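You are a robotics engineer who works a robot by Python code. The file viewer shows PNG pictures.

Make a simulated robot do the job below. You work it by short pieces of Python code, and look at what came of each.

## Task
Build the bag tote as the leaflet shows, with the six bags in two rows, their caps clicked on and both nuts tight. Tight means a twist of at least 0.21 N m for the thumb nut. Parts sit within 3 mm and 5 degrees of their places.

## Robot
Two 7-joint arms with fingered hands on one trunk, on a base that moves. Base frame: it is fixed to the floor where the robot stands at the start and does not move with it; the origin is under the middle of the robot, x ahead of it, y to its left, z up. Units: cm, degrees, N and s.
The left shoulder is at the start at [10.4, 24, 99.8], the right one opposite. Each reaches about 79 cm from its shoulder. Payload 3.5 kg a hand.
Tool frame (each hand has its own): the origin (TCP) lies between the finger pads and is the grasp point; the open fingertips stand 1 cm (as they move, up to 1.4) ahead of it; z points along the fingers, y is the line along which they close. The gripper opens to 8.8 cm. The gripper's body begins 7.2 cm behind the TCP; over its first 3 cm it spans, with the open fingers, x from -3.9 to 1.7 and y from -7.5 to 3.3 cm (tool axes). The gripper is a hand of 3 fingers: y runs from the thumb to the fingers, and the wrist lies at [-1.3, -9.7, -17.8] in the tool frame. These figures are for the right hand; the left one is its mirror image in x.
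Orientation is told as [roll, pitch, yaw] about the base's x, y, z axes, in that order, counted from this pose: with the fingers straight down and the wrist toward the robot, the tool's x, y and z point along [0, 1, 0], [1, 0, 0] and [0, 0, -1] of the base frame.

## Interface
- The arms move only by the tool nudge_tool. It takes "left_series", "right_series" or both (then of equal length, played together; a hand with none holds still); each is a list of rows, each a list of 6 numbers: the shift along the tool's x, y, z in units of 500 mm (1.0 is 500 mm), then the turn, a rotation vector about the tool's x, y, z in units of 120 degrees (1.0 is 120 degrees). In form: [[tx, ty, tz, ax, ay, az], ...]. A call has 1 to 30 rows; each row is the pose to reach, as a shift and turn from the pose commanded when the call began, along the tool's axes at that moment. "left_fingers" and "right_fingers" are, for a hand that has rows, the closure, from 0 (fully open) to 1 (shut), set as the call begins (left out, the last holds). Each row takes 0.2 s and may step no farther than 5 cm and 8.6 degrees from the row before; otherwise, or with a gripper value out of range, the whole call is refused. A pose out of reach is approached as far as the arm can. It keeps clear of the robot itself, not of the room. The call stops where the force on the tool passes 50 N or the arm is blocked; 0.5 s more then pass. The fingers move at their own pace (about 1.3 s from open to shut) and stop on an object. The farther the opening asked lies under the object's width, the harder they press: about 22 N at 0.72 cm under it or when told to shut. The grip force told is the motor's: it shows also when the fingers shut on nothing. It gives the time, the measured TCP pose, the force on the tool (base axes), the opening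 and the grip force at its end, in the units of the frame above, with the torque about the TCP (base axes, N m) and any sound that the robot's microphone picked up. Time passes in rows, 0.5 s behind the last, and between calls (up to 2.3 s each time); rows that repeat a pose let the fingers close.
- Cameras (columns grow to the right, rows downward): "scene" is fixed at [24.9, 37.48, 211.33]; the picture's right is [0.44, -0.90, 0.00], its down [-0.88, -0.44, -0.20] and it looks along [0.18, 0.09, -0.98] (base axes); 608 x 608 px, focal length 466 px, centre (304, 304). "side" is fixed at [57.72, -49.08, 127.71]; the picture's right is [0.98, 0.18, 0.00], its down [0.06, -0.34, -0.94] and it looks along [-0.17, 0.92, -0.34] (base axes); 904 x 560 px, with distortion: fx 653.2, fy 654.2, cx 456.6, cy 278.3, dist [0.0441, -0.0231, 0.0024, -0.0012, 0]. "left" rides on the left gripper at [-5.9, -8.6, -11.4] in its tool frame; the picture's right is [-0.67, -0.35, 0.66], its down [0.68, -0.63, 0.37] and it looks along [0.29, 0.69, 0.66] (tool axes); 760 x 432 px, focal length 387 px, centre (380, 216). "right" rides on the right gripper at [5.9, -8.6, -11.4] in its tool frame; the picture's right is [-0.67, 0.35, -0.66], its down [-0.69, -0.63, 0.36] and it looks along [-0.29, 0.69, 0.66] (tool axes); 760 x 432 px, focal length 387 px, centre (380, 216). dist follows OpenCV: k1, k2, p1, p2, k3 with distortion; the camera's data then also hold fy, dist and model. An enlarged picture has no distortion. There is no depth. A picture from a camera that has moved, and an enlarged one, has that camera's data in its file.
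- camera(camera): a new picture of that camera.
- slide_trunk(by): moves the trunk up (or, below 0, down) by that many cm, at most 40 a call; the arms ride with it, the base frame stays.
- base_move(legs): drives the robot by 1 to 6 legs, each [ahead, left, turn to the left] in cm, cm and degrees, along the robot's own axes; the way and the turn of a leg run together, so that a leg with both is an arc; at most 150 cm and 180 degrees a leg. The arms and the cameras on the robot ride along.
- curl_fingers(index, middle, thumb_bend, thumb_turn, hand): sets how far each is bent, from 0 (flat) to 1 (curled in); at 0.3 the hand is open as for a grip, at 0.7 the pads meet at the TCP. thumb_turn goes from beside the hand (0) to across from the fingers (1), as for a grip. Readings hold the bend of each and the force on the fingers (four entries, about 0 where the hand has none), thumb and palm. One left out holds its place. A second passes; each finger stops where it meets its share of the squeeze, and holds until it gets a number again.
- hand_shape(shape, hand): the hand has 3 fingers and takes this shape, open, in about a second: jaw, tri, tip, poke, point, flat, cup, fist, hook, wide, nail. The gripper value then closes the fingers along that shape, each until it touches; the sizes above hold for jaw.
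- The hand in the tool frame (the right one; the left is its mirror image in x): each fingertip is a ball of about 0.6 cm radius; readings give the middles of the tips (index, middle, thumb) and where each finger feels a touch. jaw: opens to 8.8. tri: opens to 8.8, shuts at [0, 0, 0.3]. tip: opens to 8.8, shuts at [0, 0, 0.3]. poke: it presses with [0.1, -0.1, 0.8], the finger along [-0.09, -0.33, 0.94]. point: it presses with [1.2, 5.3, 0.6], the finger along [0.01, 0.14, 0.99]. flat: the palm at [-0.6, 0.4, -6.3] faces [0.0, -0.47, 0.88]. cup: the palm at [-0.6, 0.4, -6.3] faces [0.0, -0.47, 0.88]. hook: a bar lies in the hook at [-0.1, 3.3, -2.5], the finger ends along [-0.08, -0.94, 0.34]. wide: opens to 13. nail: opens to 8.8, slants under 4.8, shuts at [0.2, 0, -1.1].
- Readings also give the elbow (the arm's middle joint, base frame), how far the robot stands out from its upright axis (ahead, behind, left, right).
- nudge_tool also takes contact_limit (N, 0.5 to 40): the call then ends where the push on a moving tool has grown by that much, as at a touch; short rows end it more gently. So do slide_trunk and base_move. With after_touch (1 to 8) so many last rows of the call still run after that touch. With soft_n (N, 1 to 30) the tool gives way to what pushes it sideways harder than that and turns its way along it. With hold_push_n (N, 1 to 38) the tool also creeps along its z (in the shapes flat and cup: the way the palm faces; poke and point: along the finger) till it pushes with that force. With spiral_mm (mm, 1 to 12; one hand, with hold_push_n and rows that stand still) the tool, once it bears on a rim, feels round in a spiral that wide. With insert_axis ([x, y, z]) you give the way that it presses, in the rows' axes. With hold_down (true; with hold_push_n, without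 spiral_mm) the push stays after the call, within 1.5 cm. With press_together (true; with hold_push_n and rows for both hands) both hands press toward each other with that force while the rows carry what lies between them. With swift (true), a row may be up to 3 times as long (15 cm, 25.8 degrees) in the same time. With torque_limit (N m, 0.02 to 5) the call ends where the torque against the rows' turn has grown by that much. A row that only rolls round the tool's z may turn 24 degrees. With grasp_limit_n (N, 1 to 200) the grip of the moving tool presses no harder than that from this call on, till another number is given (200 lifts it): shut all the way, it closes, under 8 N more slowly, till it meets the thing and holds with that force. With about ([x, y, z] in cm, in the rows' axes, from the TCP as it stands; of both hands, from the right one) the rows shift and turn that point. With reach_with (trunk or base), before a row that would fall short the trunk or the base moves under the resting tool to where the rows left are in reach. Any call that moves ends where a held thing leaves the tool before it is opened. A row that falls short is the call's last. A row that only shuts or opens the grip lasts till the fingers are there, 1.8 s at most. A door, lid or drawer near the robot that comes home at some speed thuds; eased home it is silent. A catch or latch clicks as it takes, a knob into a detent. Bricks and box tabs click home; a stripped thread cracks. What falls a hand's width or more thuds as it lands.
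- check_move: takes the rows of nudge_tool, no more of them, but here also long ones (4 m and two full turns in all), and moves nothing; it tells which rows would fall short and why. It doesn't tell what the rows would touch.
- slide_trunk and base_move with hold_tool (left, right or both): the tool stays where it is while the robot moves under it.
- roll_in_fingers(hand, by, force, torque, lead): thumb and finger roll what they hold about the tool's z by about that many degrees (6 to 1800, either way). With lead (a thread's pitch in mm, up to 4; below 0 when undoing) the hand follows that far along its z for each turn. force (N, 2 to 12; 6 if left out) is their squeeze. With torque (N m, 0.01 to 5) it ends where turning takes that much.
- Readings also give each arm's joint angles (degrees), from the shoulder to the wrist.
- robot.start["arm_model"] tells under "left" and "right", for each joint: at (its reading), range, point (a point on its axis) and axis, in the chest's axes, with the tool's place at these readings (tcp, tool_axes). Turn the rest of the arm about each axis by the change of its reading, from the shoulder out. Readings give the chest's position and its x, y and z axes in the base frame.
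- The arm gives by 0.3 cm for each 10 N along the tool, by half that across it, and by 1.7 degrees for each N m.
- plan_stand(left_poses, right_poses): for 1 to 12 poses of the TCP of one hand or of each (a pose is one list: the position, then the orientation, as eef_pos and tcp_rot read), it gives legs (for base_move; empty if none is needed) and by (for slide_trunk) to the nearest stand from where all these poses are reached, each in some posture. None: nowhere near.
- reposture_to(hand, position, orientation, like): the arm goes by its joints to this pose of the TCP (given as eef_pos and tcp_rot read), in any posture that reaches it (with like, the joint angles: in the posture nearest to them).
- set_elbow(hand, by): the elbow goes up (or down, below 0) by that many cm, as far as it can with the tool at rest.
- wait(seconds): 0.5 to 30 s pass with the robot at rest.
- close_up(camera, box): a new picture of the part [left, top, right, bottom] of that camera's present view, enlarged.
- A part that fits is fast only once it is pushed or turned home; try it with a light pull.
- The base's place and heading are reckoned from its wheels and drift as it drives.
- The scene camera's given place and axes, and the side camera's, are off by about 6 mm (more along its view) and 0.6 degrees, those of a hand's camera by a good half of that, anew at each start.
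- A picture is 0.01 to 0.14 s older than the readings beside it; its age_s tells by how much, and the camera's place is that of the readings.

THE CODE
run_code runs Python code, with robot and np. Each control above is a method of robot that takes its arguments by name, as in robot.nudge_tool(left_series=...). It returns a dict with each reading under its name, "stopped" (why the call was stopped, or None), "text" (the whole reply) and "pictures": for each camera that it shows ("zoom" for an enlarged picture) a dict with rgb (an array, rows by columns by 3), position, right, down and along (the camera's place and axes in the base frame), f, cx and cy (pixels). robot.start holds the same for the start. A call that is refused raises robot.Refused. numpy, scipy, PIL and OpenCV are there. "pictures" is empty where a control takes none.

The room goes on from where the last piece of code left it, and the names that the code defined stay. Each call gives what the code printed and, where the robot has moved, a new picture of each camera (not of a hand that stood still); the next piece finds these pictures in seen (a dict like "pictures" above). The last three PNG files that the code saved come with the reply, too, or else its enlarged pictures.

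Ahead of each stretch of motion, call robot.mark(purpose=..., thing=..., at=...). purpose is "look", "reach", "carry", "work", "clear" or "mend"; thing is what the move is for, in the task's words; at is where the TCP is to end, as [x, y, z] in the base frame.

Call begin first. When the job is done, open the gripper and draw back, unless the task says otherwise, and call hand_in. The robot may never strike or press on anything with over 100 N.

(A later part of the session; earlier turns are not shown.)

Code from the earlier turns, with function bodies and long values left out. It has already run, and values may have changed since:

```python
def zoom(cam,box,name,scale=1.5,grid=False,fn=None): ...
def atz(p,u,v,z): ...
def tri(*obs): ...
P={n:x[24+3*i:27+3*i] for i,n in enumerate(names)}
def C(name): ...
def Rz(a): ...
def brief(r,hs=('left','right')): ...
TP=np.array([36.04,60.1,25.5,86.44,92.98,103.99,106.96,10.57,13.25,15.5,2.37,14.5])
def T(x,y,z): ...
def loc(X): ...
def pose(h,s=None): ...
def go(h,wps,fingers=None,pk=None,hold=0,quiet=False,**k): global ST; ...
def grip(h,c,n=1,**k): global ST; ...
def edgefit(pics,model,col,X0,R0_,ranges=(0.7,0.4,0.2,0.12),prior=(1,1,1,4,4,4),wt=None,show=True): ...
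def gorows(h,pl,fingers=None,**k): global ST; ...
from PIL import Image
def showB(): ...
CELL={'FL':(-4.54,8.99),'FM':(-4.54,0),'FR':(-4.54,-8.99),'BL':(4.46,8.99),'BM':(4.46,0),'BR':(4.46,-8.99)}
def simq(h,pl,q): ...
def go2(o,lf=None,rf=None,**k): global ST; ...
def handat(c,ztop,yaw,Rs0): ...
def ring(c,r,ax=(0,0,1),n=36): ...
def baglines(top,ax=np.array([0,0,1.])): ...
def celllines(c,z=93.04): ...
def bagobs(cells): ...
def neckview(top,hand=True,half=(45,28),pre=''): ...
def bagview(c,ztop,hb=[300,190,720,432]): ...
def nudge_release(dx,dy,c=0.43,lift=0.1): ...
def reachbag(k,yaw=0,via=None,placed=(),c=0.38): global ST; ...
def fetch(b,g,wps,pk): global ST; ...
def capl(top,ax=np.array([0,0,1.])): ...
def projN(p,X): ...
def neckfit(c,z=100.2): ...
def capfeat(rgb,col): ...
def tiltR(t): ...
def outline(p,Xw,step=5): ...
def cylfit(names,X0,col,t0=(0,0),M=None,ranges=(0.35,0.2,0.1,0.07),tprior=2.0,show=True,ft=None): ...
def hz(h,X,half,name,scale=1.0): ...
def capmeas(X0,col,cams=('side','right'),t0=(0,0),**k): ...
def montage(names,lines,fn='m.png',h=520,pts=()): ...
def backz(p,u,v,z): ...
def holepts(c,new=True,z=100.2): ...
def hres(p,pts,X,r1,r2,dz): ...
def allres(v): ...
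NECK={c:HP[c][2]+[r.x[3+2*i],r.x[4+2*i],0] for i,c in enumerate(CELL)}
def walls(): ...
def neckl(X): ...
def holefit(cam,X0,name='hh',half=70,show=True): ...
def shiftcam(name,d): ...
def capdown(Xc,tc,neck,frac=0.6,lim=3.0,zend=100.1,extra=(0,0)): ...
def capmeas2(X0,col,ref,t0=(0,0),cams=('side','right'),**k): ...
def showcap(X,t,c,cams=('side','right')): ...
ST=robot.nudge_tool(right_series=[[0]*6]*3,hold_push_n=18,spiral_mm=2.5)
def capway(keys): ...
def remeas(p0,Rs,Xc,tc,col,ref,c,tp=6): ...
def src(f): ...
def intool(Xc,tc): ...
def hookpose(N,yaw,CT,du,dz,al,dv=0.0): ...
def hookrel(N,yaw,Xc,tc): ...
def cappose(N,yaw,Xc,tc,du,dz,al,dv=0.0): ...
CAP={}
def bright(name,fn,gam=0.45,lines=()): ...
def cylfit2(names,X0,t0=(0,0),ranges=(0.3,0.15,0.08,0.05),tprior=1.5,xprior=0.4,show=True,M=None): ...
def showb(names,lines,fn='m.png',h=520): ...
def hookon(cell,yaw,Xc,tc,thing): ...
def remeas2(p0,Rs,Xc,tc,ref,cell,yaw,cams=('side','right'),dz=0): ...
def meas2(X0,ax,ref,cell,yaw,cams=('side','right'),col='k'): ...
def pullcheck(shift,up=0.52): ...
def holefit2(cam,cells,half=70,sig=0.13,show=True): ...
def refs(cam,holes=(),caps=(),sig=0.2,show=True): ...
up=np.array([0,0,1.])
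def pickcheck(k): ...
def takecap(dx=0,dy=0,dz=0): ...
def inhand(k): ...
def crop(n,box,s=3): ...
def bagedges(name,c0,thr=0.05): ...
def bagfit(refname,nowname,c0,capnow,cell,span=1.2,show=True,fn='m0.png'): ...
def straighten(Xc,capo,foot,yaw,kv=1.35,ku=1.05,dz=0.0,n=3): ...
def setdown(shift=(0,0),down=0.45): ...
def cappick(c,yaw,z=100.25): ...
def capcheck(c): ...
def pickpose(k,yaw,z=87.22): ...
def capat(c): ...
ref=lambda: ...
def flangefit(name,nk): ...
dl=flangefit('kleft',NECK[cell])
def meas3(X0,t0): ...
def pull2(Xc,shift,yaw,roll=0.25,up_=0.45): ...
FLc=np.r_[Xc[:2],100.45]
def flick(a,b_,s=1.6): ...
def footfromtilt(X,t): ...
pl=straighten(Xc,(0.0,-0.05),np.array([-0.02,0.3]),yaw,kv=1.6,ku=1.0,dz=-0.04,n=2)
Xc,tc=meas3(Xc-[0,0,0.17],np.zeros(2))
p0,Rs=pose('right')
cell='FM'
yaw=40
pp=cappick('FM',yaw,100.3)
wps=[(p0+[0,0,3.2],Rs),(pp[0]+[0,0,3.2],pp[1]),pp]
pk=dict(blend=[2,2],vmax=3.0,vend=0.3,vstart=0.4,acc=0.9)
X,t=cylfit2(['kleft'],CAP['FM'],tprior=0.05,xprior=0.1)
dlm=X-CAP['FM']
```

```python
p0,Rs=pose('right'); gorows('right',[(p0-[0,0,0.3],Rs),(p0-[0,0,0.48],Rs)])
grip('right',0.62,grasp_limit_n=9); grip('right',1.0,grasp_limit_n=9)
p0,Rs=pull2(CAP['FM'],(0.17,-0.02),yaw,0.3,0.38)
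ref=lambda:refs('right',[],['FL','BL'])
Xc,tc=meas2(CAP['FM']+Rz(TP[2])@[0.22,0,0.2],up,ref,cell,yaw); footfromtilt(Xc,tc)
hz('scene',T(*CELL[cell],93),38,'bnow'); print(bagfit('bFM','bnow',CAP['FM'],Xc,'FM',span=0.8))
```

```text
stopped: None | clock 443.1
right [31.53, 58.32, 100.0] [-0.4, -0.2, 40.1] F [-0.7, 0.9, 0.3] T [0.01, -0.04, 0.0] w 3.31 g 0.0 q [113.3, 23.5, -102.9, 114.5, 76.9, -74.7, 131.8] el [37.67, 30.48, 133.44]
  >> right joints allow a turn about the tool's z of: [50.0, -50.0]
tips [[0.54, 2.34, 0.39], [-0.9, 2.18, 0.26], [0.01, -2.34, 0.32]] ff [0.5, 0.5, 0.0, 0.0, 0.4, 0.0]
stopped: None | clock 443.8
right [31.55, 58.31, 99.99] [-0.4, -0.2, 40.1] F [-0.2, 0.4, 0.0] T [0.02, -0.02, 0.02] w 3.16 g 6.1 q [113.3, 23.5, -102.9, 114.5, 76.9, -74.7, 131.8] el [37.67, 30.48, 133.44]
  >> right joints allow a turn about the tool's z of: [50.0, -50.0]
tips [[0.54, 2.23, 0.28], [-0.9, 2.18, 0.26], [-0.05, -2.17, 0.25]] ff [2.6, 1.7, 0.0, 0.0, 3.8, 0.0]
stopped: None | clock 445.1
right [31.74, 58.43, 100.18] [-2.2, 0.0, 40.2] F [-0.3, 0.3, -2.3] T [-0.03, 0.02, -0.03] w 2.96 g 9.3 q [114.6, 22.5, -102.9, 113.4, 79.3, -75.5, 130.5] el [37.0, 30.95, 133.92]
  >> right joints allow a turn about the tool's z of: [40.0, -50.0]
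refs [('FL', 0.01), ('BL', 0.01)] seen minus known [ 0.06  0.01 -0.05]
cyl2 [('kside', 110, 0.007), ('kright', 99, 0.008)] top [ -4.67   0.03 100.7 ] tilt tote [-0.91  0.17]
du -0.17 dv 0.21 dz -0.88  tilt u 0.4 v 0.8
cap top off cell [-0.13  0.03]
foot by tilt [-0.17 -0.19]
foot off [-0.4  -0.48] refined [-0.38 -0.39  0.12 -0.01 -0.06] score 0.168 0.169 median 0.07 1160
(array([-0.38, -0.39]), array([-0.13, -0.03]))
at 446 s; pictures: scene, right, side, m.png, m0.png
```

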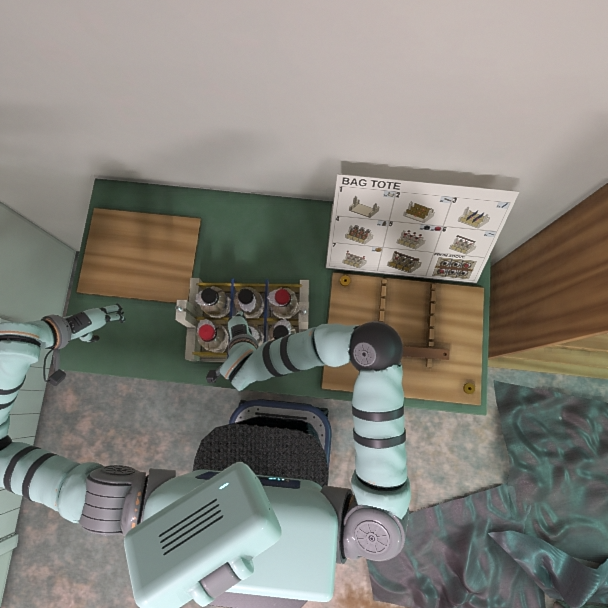

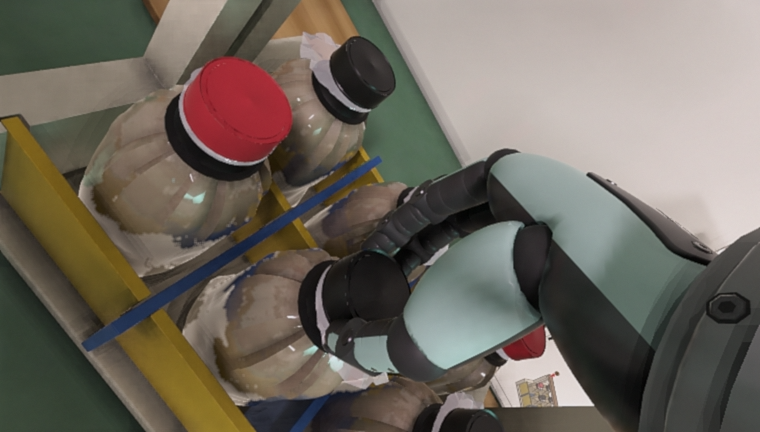

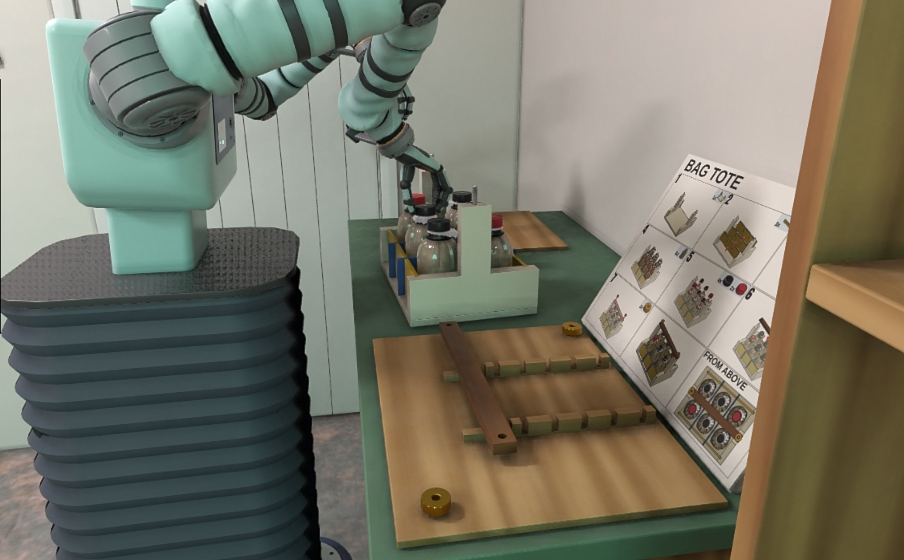

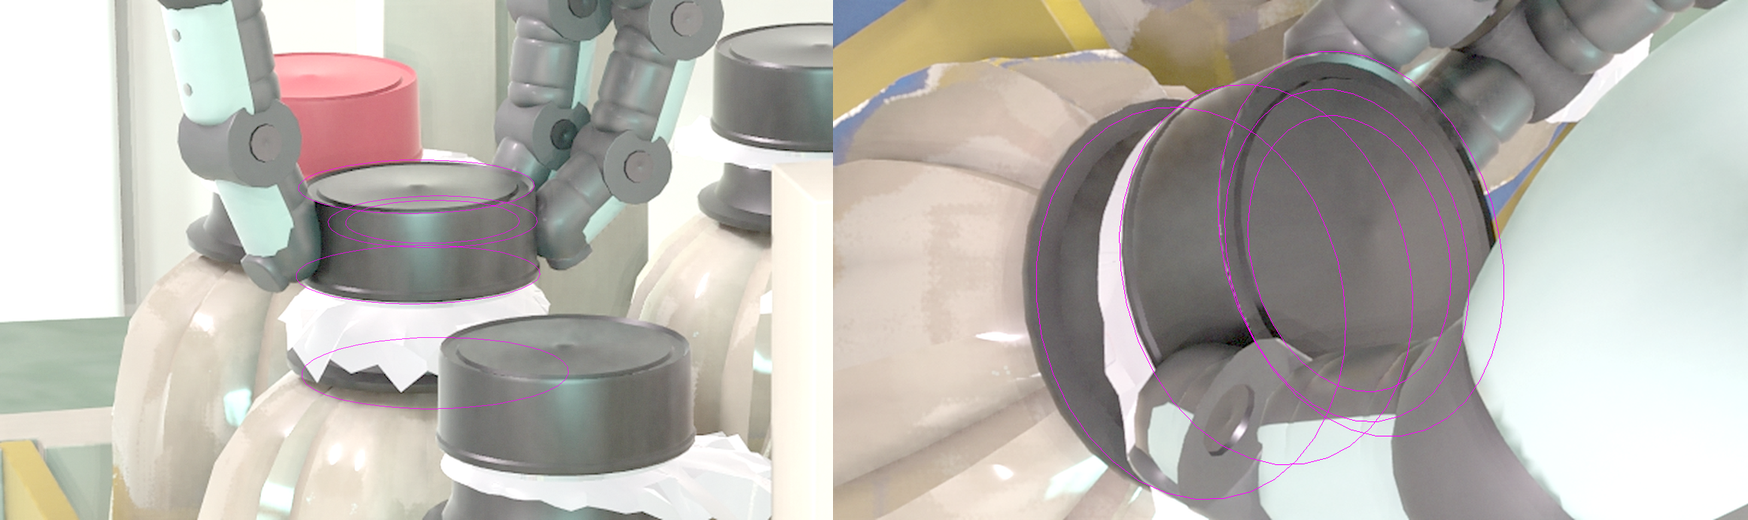

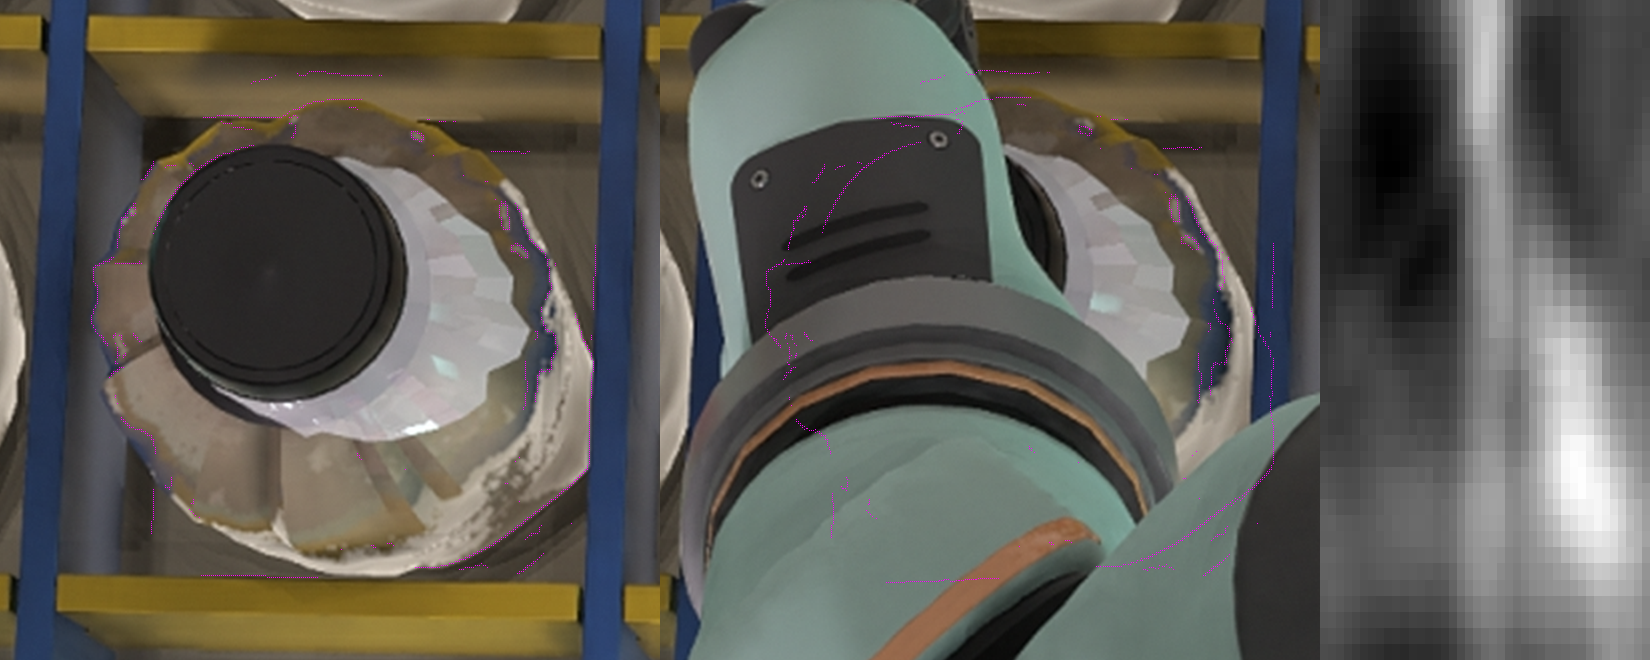

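```python
p0,Rs=pose('right'); pl=straighten(Xc,(-0.11,0.0),np.array([-0.14,-0.2]),yaw,kv=1.4,ku=1.0,dz=-0.04,n=2)
gorows('right',pl); brief(ST,('right',))
Xc,tc=meas2(Xc+Rz(TP[2])@[0.1,0,-0.04],up,ref,cell,yaw); footfromtilt(Xc,tc)
hz('scene',T(*CELL[cell],93),38,'bnow'); print(bagfit('bFM','bnow',CAP['FM'],Xc,'FM',span=0.6))
```

```text
stopped: None | clock 446.4
right [31.88, 58.46, 100.27] [-1.0, -0.1, 40.1] F [-2.0, -0.1, -3.8] T [-0.01, 0.01, 0.01] w 2.91 g 9.3 q [113.9, 23.3, -102.7, 113.8, 78.0, -74.8, 130.7] el [37.37, 30.7, 133.56]
  >> right joints allow a turn about the tool's z of: [50.0, -50.0]
refs [('FL', 0.01), ('BL', 0.01)] seen minus known [0.03 0.02 0.04]
cyl2 [('kside', 107, 0.007), ('kright', 96, 0.008)] top [ -4.5   -0.01 100.71] tilt tote [0.48 0.43]
du -0.01 dv 0.17 dz -0.87  tilt u 0.3 v -0.6
cap top off cell [ 0.04 -0.01]
foot by tilt [-0.06  0.11]
foot off [-0.16  0.04] refined [-0.22  0.04  0.01  0.04  0.06] score 0.219 0.222 median 0.078 1160
(array([-0.22,  0.04]), array([0.08, 0.05]))
at 447 s; pictures: scene, side, m.png, m0.png
```

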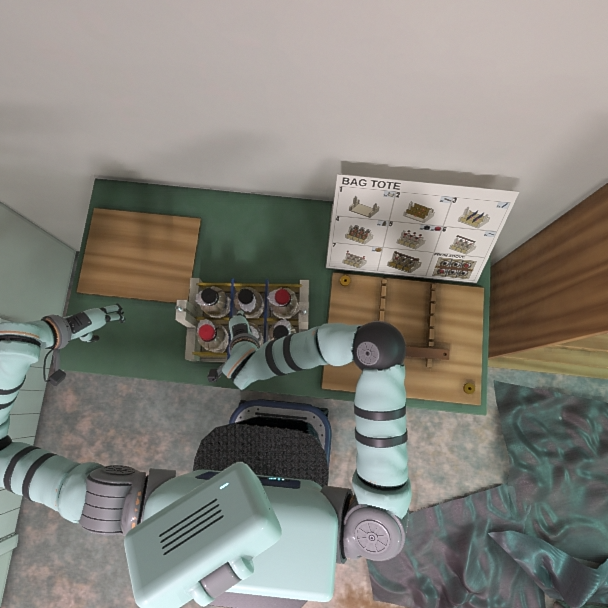

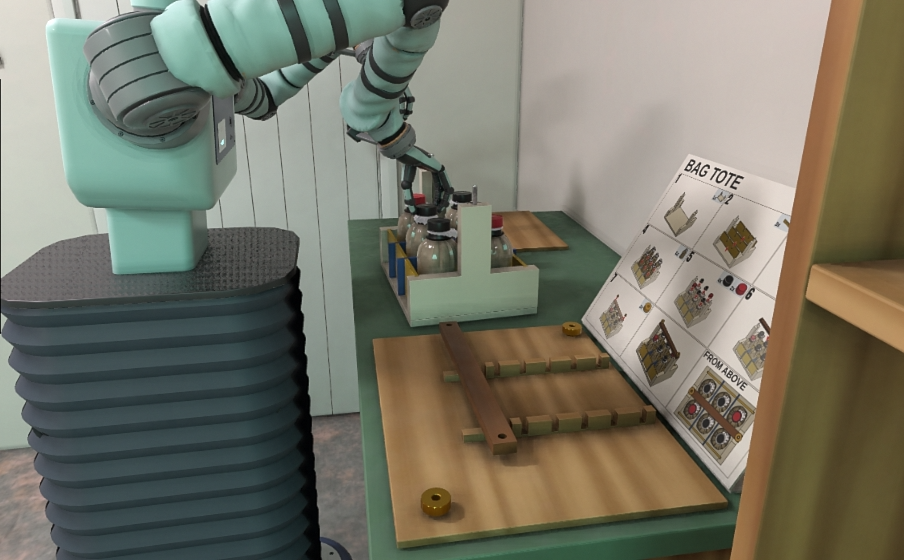

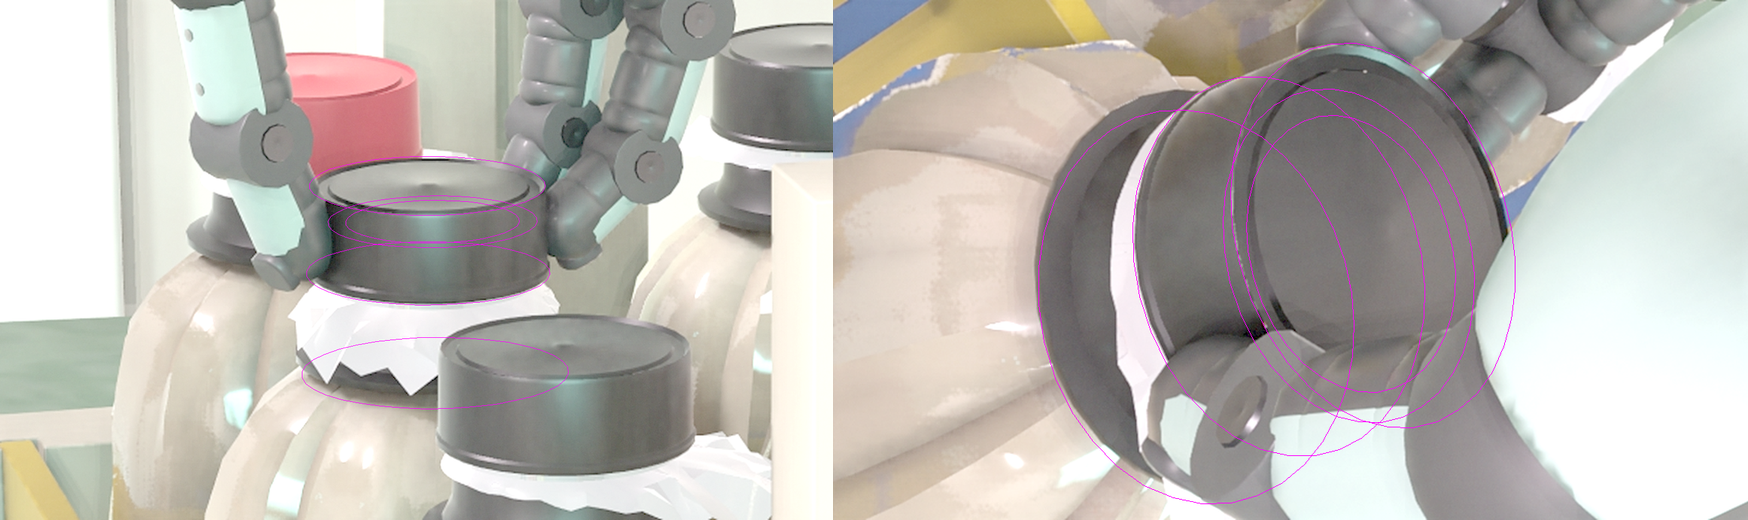

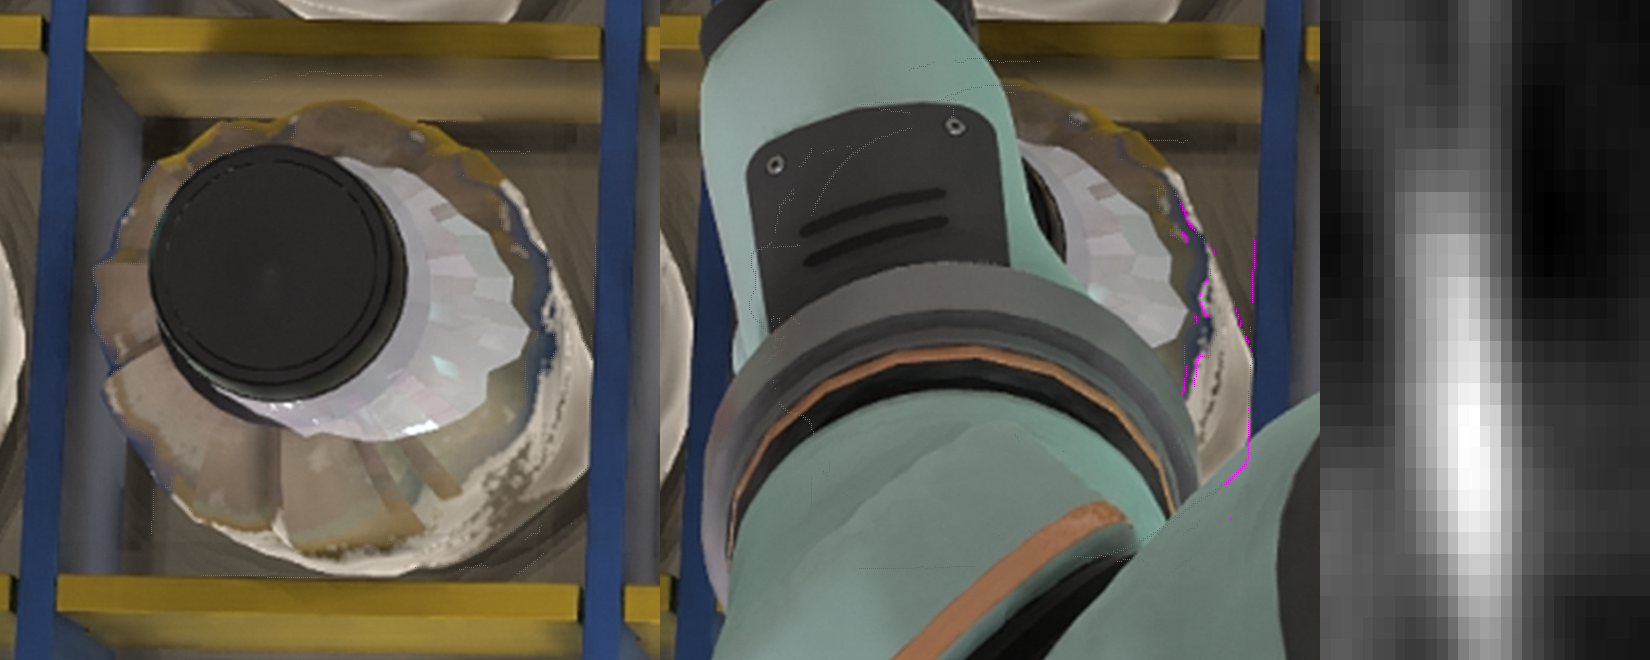

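```python
p0,Rs=pose('right')
gorows('right',[(p0-[0,0,0.2],Rs),(p0-[0,0,0.38],Rs)]); brief(ST,('right',))
robot.mark(purpose='clear',thing='black cap',at=[float(v_) for v_ in pose('right')[0]+[0,0,3.2]])
grip('right',0.42)
Xc,tc=meas2(Xc-[0,0,0.25],up,ref,cell,yaw); footfromtilt(Xc,tc)
for k in P: print(k,loc(P[k]))
```

```text
stopped: None | clock 447.4
right [31.86, 58.46, 99.9] [-1.2, -0.3, 40.2] F [-0.6, 0.4, 0.2] T [0.02, -0.02, -0.02] w 2.91 g 9.1 q [113.5, 23.0, -102.9, 113.7, 77.5, -74.9, 131.0] el [37.15, 30.68, 133.39]
  >> right joints allow a turn about the tool's z of: [50.0, -50.0]
stopped: None | clock 448.7
right [31.87, 58.46, 99.88] [-1.1, -0.1, 40.2] F [-0.4, 0.3, 0.1] T [0.01, 0.0, -0.01] w 5.03 g 0.2 q [113.5, 23.0, -102.9, 113.6, 77.6, -74.8, 130.9] el [37.15, 30.68, 133.39]
  >> right joints allow a turn about the tool's z of: [50.0, -50.0]
tips [[0.47, 3.22, 0.37], [-1.01, 3.15, 0.27], [0.04, -3.19, 0.26]] ff [0.0, 0.1, 0.1, 0.1, 0.1, 0.0]
refs [('FL', 0.01), ('BL', 0.0)] seen minus known [-0.08  0.02 -0.05]
cyl2 [('kside', 99, 0.007), ('kright', 106, 0.004)] top [ -4.56   0.   100.46] tilt tote [0.25 0.15]
du -0.07 dv 0.19 dz -1.12  tilt u 0.1 v -0.3
cap top off cell [-0.02  0.  ]
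foot by tilt [-0.06  0.07]
B1L [ -2.53 -30.86  92.8 ]
B1R [ -4.37 -51.92  92.8 ]
B2L [  0.9  -31.52  92.79]
B2R [ -0.96 -52.53  92.79]
Y1L [  4.68 -28.74  92.81]
Y1R [  2.25 -55.93  92.8 ]
Y2L [  8.15 -29.02  92.8 ]
Y2R [  5.72 -56.27  92.79]
Y2sbl [  7.62 -37.81  92.81]
Y2sbr [  7.56 -38.57  92.8 ]
Y2sfl [  7.09 -37.77  92.81]
Y2sfr [  7.03 -38.51  92.8 ]
Y3L [ 11.65 -29.33  92.8 ]
Y3R [  9.2  -56.58  92.81]
Y3sbl [ 11.12 -38.13  92.8 ]
Y3sbr [ 11.04 -38.89  92.8 ]
Y3sfl [ 10.61 -38.09  92.8 ]
Y3sfr [ 10.52 -38.84  92.8 ]
bagBL [25.57 41.37 99.61]
bagBM [24.69 31.47 99.59]
bagBR [25.35 21.6  99.6 ]
bagFL [14.05 42.4  99.6 ]
bagFM [13.17 32.45 99.61]
bagFR [12.9  22.28 99.6 ]
capk1 [-12.68 -24.59  87.33]
capk2 [-13.67 -33.18  87.33]
capk3 [-12.92 -44.07  87.33]
capk4 [-15.85 -50.17  87.33]
capr1 [  3.32 -24.7   87.37]
capr2 [-10.75 -57.42  87.33]
holeL [ -6.19 -22.72  88.34]
holeR [ -7.83 -51.73  88.34]
nutL [ 12.15 -25.56  87.33]
nutR [-16.57 -58.13  87.33]
trBL [ 14.71 -22.3   85.75]
trBR [ 11.03 -64.04  85.76]
trFR [-20.81 -61.26  85.75]
rth [-30.86 -48.14 119.91]
rmid [-22.22 -53.35 119.75]
lth [-11.34 -15.06 115.55]
lidx [ -2.7  -19.77 115.46]
lth2 [ -8.24  34.92 115.59]
lidx2 [  1.52  33.66 115.46]
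ri3 [ 11.82 -42.69  94.71]
rm3 [ 11.71 -44.11  94.71]
rt3 [  8.49 -42.88  94.84]
studR [ -0.1  -14.59 106.99]
studL [  0.03  14.45 106.99]
pRof [ -2.48 -15.55 104.06]
pRob [  2.26 -15.58 104.06]
pRif [ -2.47 -13.3  104.06]
pRib [  2.27 -13.32 104.06]
wRob [ 10.47 -15.61  93.06]
wRib [ 10.48 -13.36  93.06]
wRof [-10.69 -15.52  93.06]
bRof [ -2.48 -15.55  93.06]
pLif [ -2.34  13.19 104.06]
pLib [  2.39  13.17 104.06]
pLof [ -2.33  15.44 104.06]
wLif [-10.56  13.22  93.06]
wLof [-10.55  15.48  93.06]
fLif [-10.56  13.22  86.54]
pLob [  2.4   15.42 104.06]
wLob [10.61 15.38 93.06]
wLib [10.6  13.13 93.06]
bLif [-2.34 13.19 93.06]
bLob [ 2.4  15.42 93.06]
fLib [10.6  13.13 86.54]
at 449 s; pictures: scene, right, side, m.png
```

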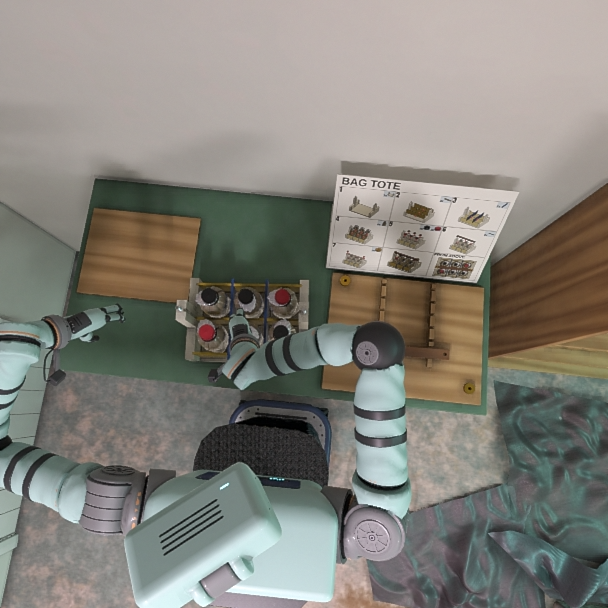

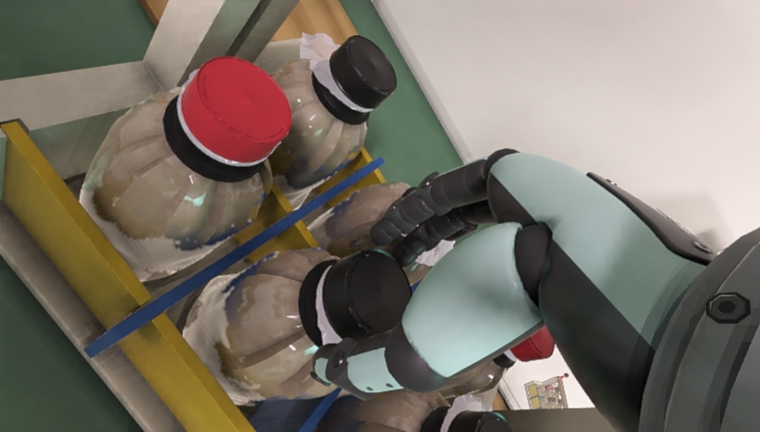

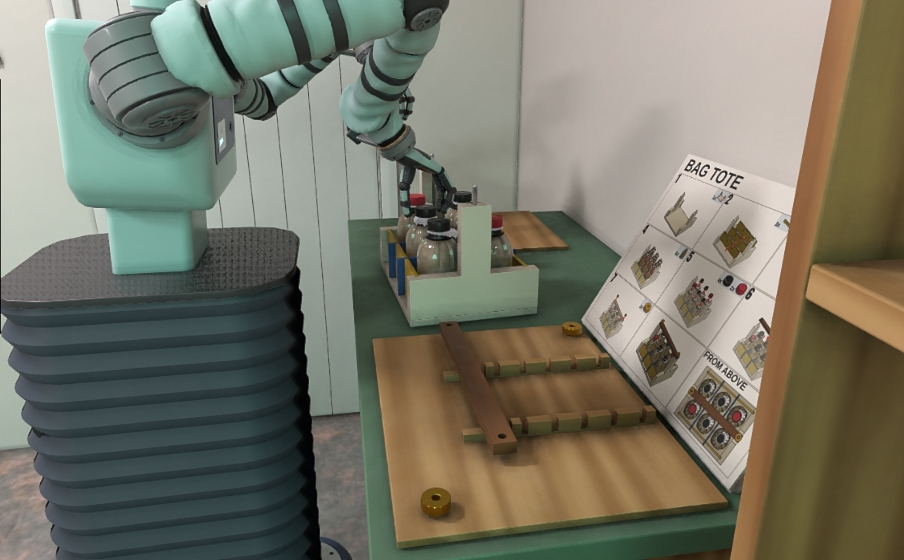

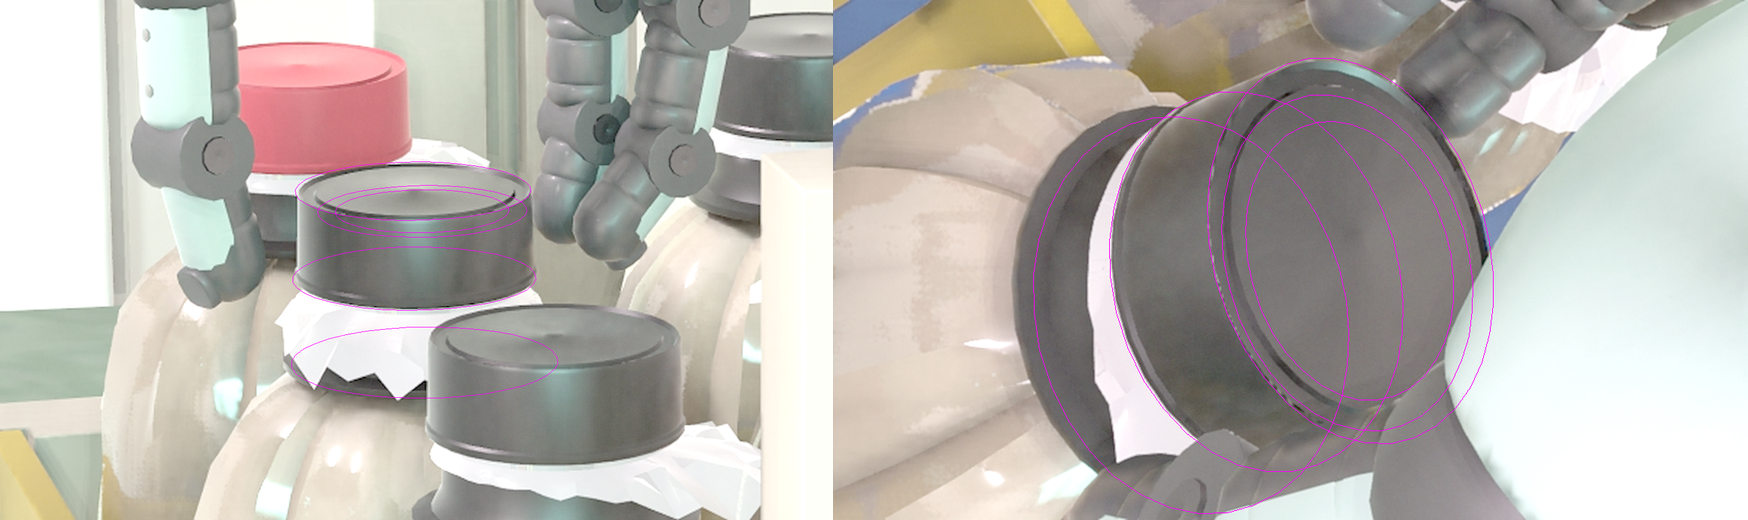

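```python
zoom('side',[590,225,790,500],'zl',1.0,fn=False)
p=C('zl'); print(p['rgb'].shape)
zoom('scene',[330,225,500,285],'zl2',1.0,fn=False)
Image.fromarray(C('zl2')['rgb']).resize((1500,int(1500*C('zl2')['rgb'].shape[0]/C('zl2')['rgb'].shape[1])),Image.LANCZOS).save('m0.png')
hz('side',P['holeR'],40,'sR'); hz('side',P['holeL'],30,'sL'); hz('side',T(0,-14.52,105.5),20,'sS')
montage(['sR','sL','sS'],[],'m.png',h=400)
Image.fromarray(p['rgb']).resize((int(p['rgb'].shape[1]*900/p['rgb'].shape[0]),900),Image.LANCZOS).save('m1.png')
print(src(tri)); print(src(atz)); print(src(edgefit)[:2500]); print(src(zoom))
```

```text
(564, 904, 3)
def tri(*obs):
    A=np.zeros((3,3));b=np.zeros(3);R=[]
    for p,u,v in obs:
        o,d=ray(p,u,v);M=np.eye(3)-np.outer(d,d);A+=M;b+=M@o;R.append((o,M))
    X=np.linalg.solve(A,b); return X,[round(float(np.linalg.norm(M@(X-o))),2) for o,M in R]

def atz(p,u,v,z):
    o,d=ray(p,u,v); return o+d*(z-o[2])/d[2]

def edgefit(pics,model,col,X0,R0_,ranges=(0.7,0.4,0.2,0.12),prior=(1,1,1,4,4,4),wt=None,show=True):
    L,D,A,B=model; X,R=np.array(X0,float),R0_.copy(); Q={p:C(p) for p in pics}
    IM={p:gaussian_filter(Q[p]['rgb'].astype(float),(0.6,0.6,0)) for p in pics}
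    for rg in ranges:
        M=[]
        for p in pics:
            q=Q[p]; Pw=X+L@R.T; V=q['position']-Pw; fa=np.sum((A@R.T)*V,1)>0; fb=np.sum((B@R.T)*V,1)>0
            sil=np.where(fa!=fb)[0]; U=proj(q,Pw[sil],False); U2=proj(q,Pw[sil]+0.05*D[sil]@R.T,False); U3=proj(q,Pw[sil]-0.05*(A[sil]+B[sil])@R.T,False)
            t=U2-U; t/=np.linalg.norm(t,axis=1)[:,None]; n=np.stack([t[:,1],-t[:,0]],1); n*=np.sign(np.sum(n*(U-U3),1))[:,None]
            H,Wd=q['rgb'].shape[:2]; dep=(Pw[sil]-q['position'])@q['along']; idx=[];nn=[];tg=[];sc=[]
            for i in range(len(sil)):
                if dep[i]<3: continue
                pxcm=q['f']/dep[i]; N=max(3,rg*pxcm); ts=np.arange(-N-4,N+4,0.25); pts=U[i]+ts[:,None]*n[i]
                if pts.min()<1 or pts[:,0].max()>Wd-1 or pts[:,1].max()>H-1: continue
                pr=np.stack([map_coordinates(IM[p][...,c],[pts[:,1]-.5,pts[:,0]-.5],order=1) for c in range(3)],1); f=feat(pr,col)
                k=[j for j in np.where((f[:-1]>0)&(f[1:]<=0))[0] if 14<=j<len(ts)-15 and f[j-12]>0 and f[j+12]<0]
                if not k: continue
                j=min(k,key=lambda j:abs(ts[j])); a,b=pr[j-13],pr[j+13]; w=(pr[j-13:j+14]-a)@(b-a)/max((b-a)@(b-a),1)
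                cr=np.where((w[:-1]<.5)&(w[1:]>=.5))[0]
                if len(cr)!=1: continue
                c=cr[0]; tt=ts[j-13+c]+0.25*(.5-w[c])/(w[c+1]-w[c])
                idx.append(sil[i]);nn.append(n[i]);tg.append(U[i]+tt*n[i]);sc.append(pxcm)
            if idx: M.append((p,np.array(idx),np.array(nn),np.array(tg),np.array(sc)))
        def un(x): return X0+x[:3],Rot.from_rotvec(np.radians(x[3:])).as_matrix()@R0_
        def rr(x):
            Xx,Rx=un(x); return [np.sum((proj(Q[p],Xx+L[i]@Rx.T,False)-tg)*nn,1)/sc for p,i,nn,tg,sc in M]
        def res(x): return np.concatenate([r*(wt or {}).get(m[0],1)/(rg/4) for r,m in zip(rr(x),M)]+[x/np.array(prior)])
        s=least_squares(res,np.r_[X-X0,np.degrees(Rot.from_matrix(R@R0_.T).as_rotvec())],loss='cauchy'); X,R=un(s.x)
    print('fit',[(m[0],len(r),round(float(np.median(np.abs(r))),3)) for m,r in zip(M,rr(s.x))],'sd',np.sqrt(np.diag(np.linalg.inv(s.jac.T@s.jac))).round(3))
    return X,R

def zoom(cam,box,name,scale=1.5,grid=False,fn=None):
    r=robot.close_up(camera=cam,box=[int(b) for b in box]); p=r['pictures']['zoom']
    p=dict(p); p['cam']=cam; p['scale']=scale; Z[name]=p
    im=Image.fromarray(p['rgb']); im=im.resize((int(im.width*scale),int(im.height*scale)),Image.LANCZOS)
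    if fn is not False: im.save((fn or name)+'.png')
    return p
at 449 s; pictures: m0.png, m.png, m1.png
```

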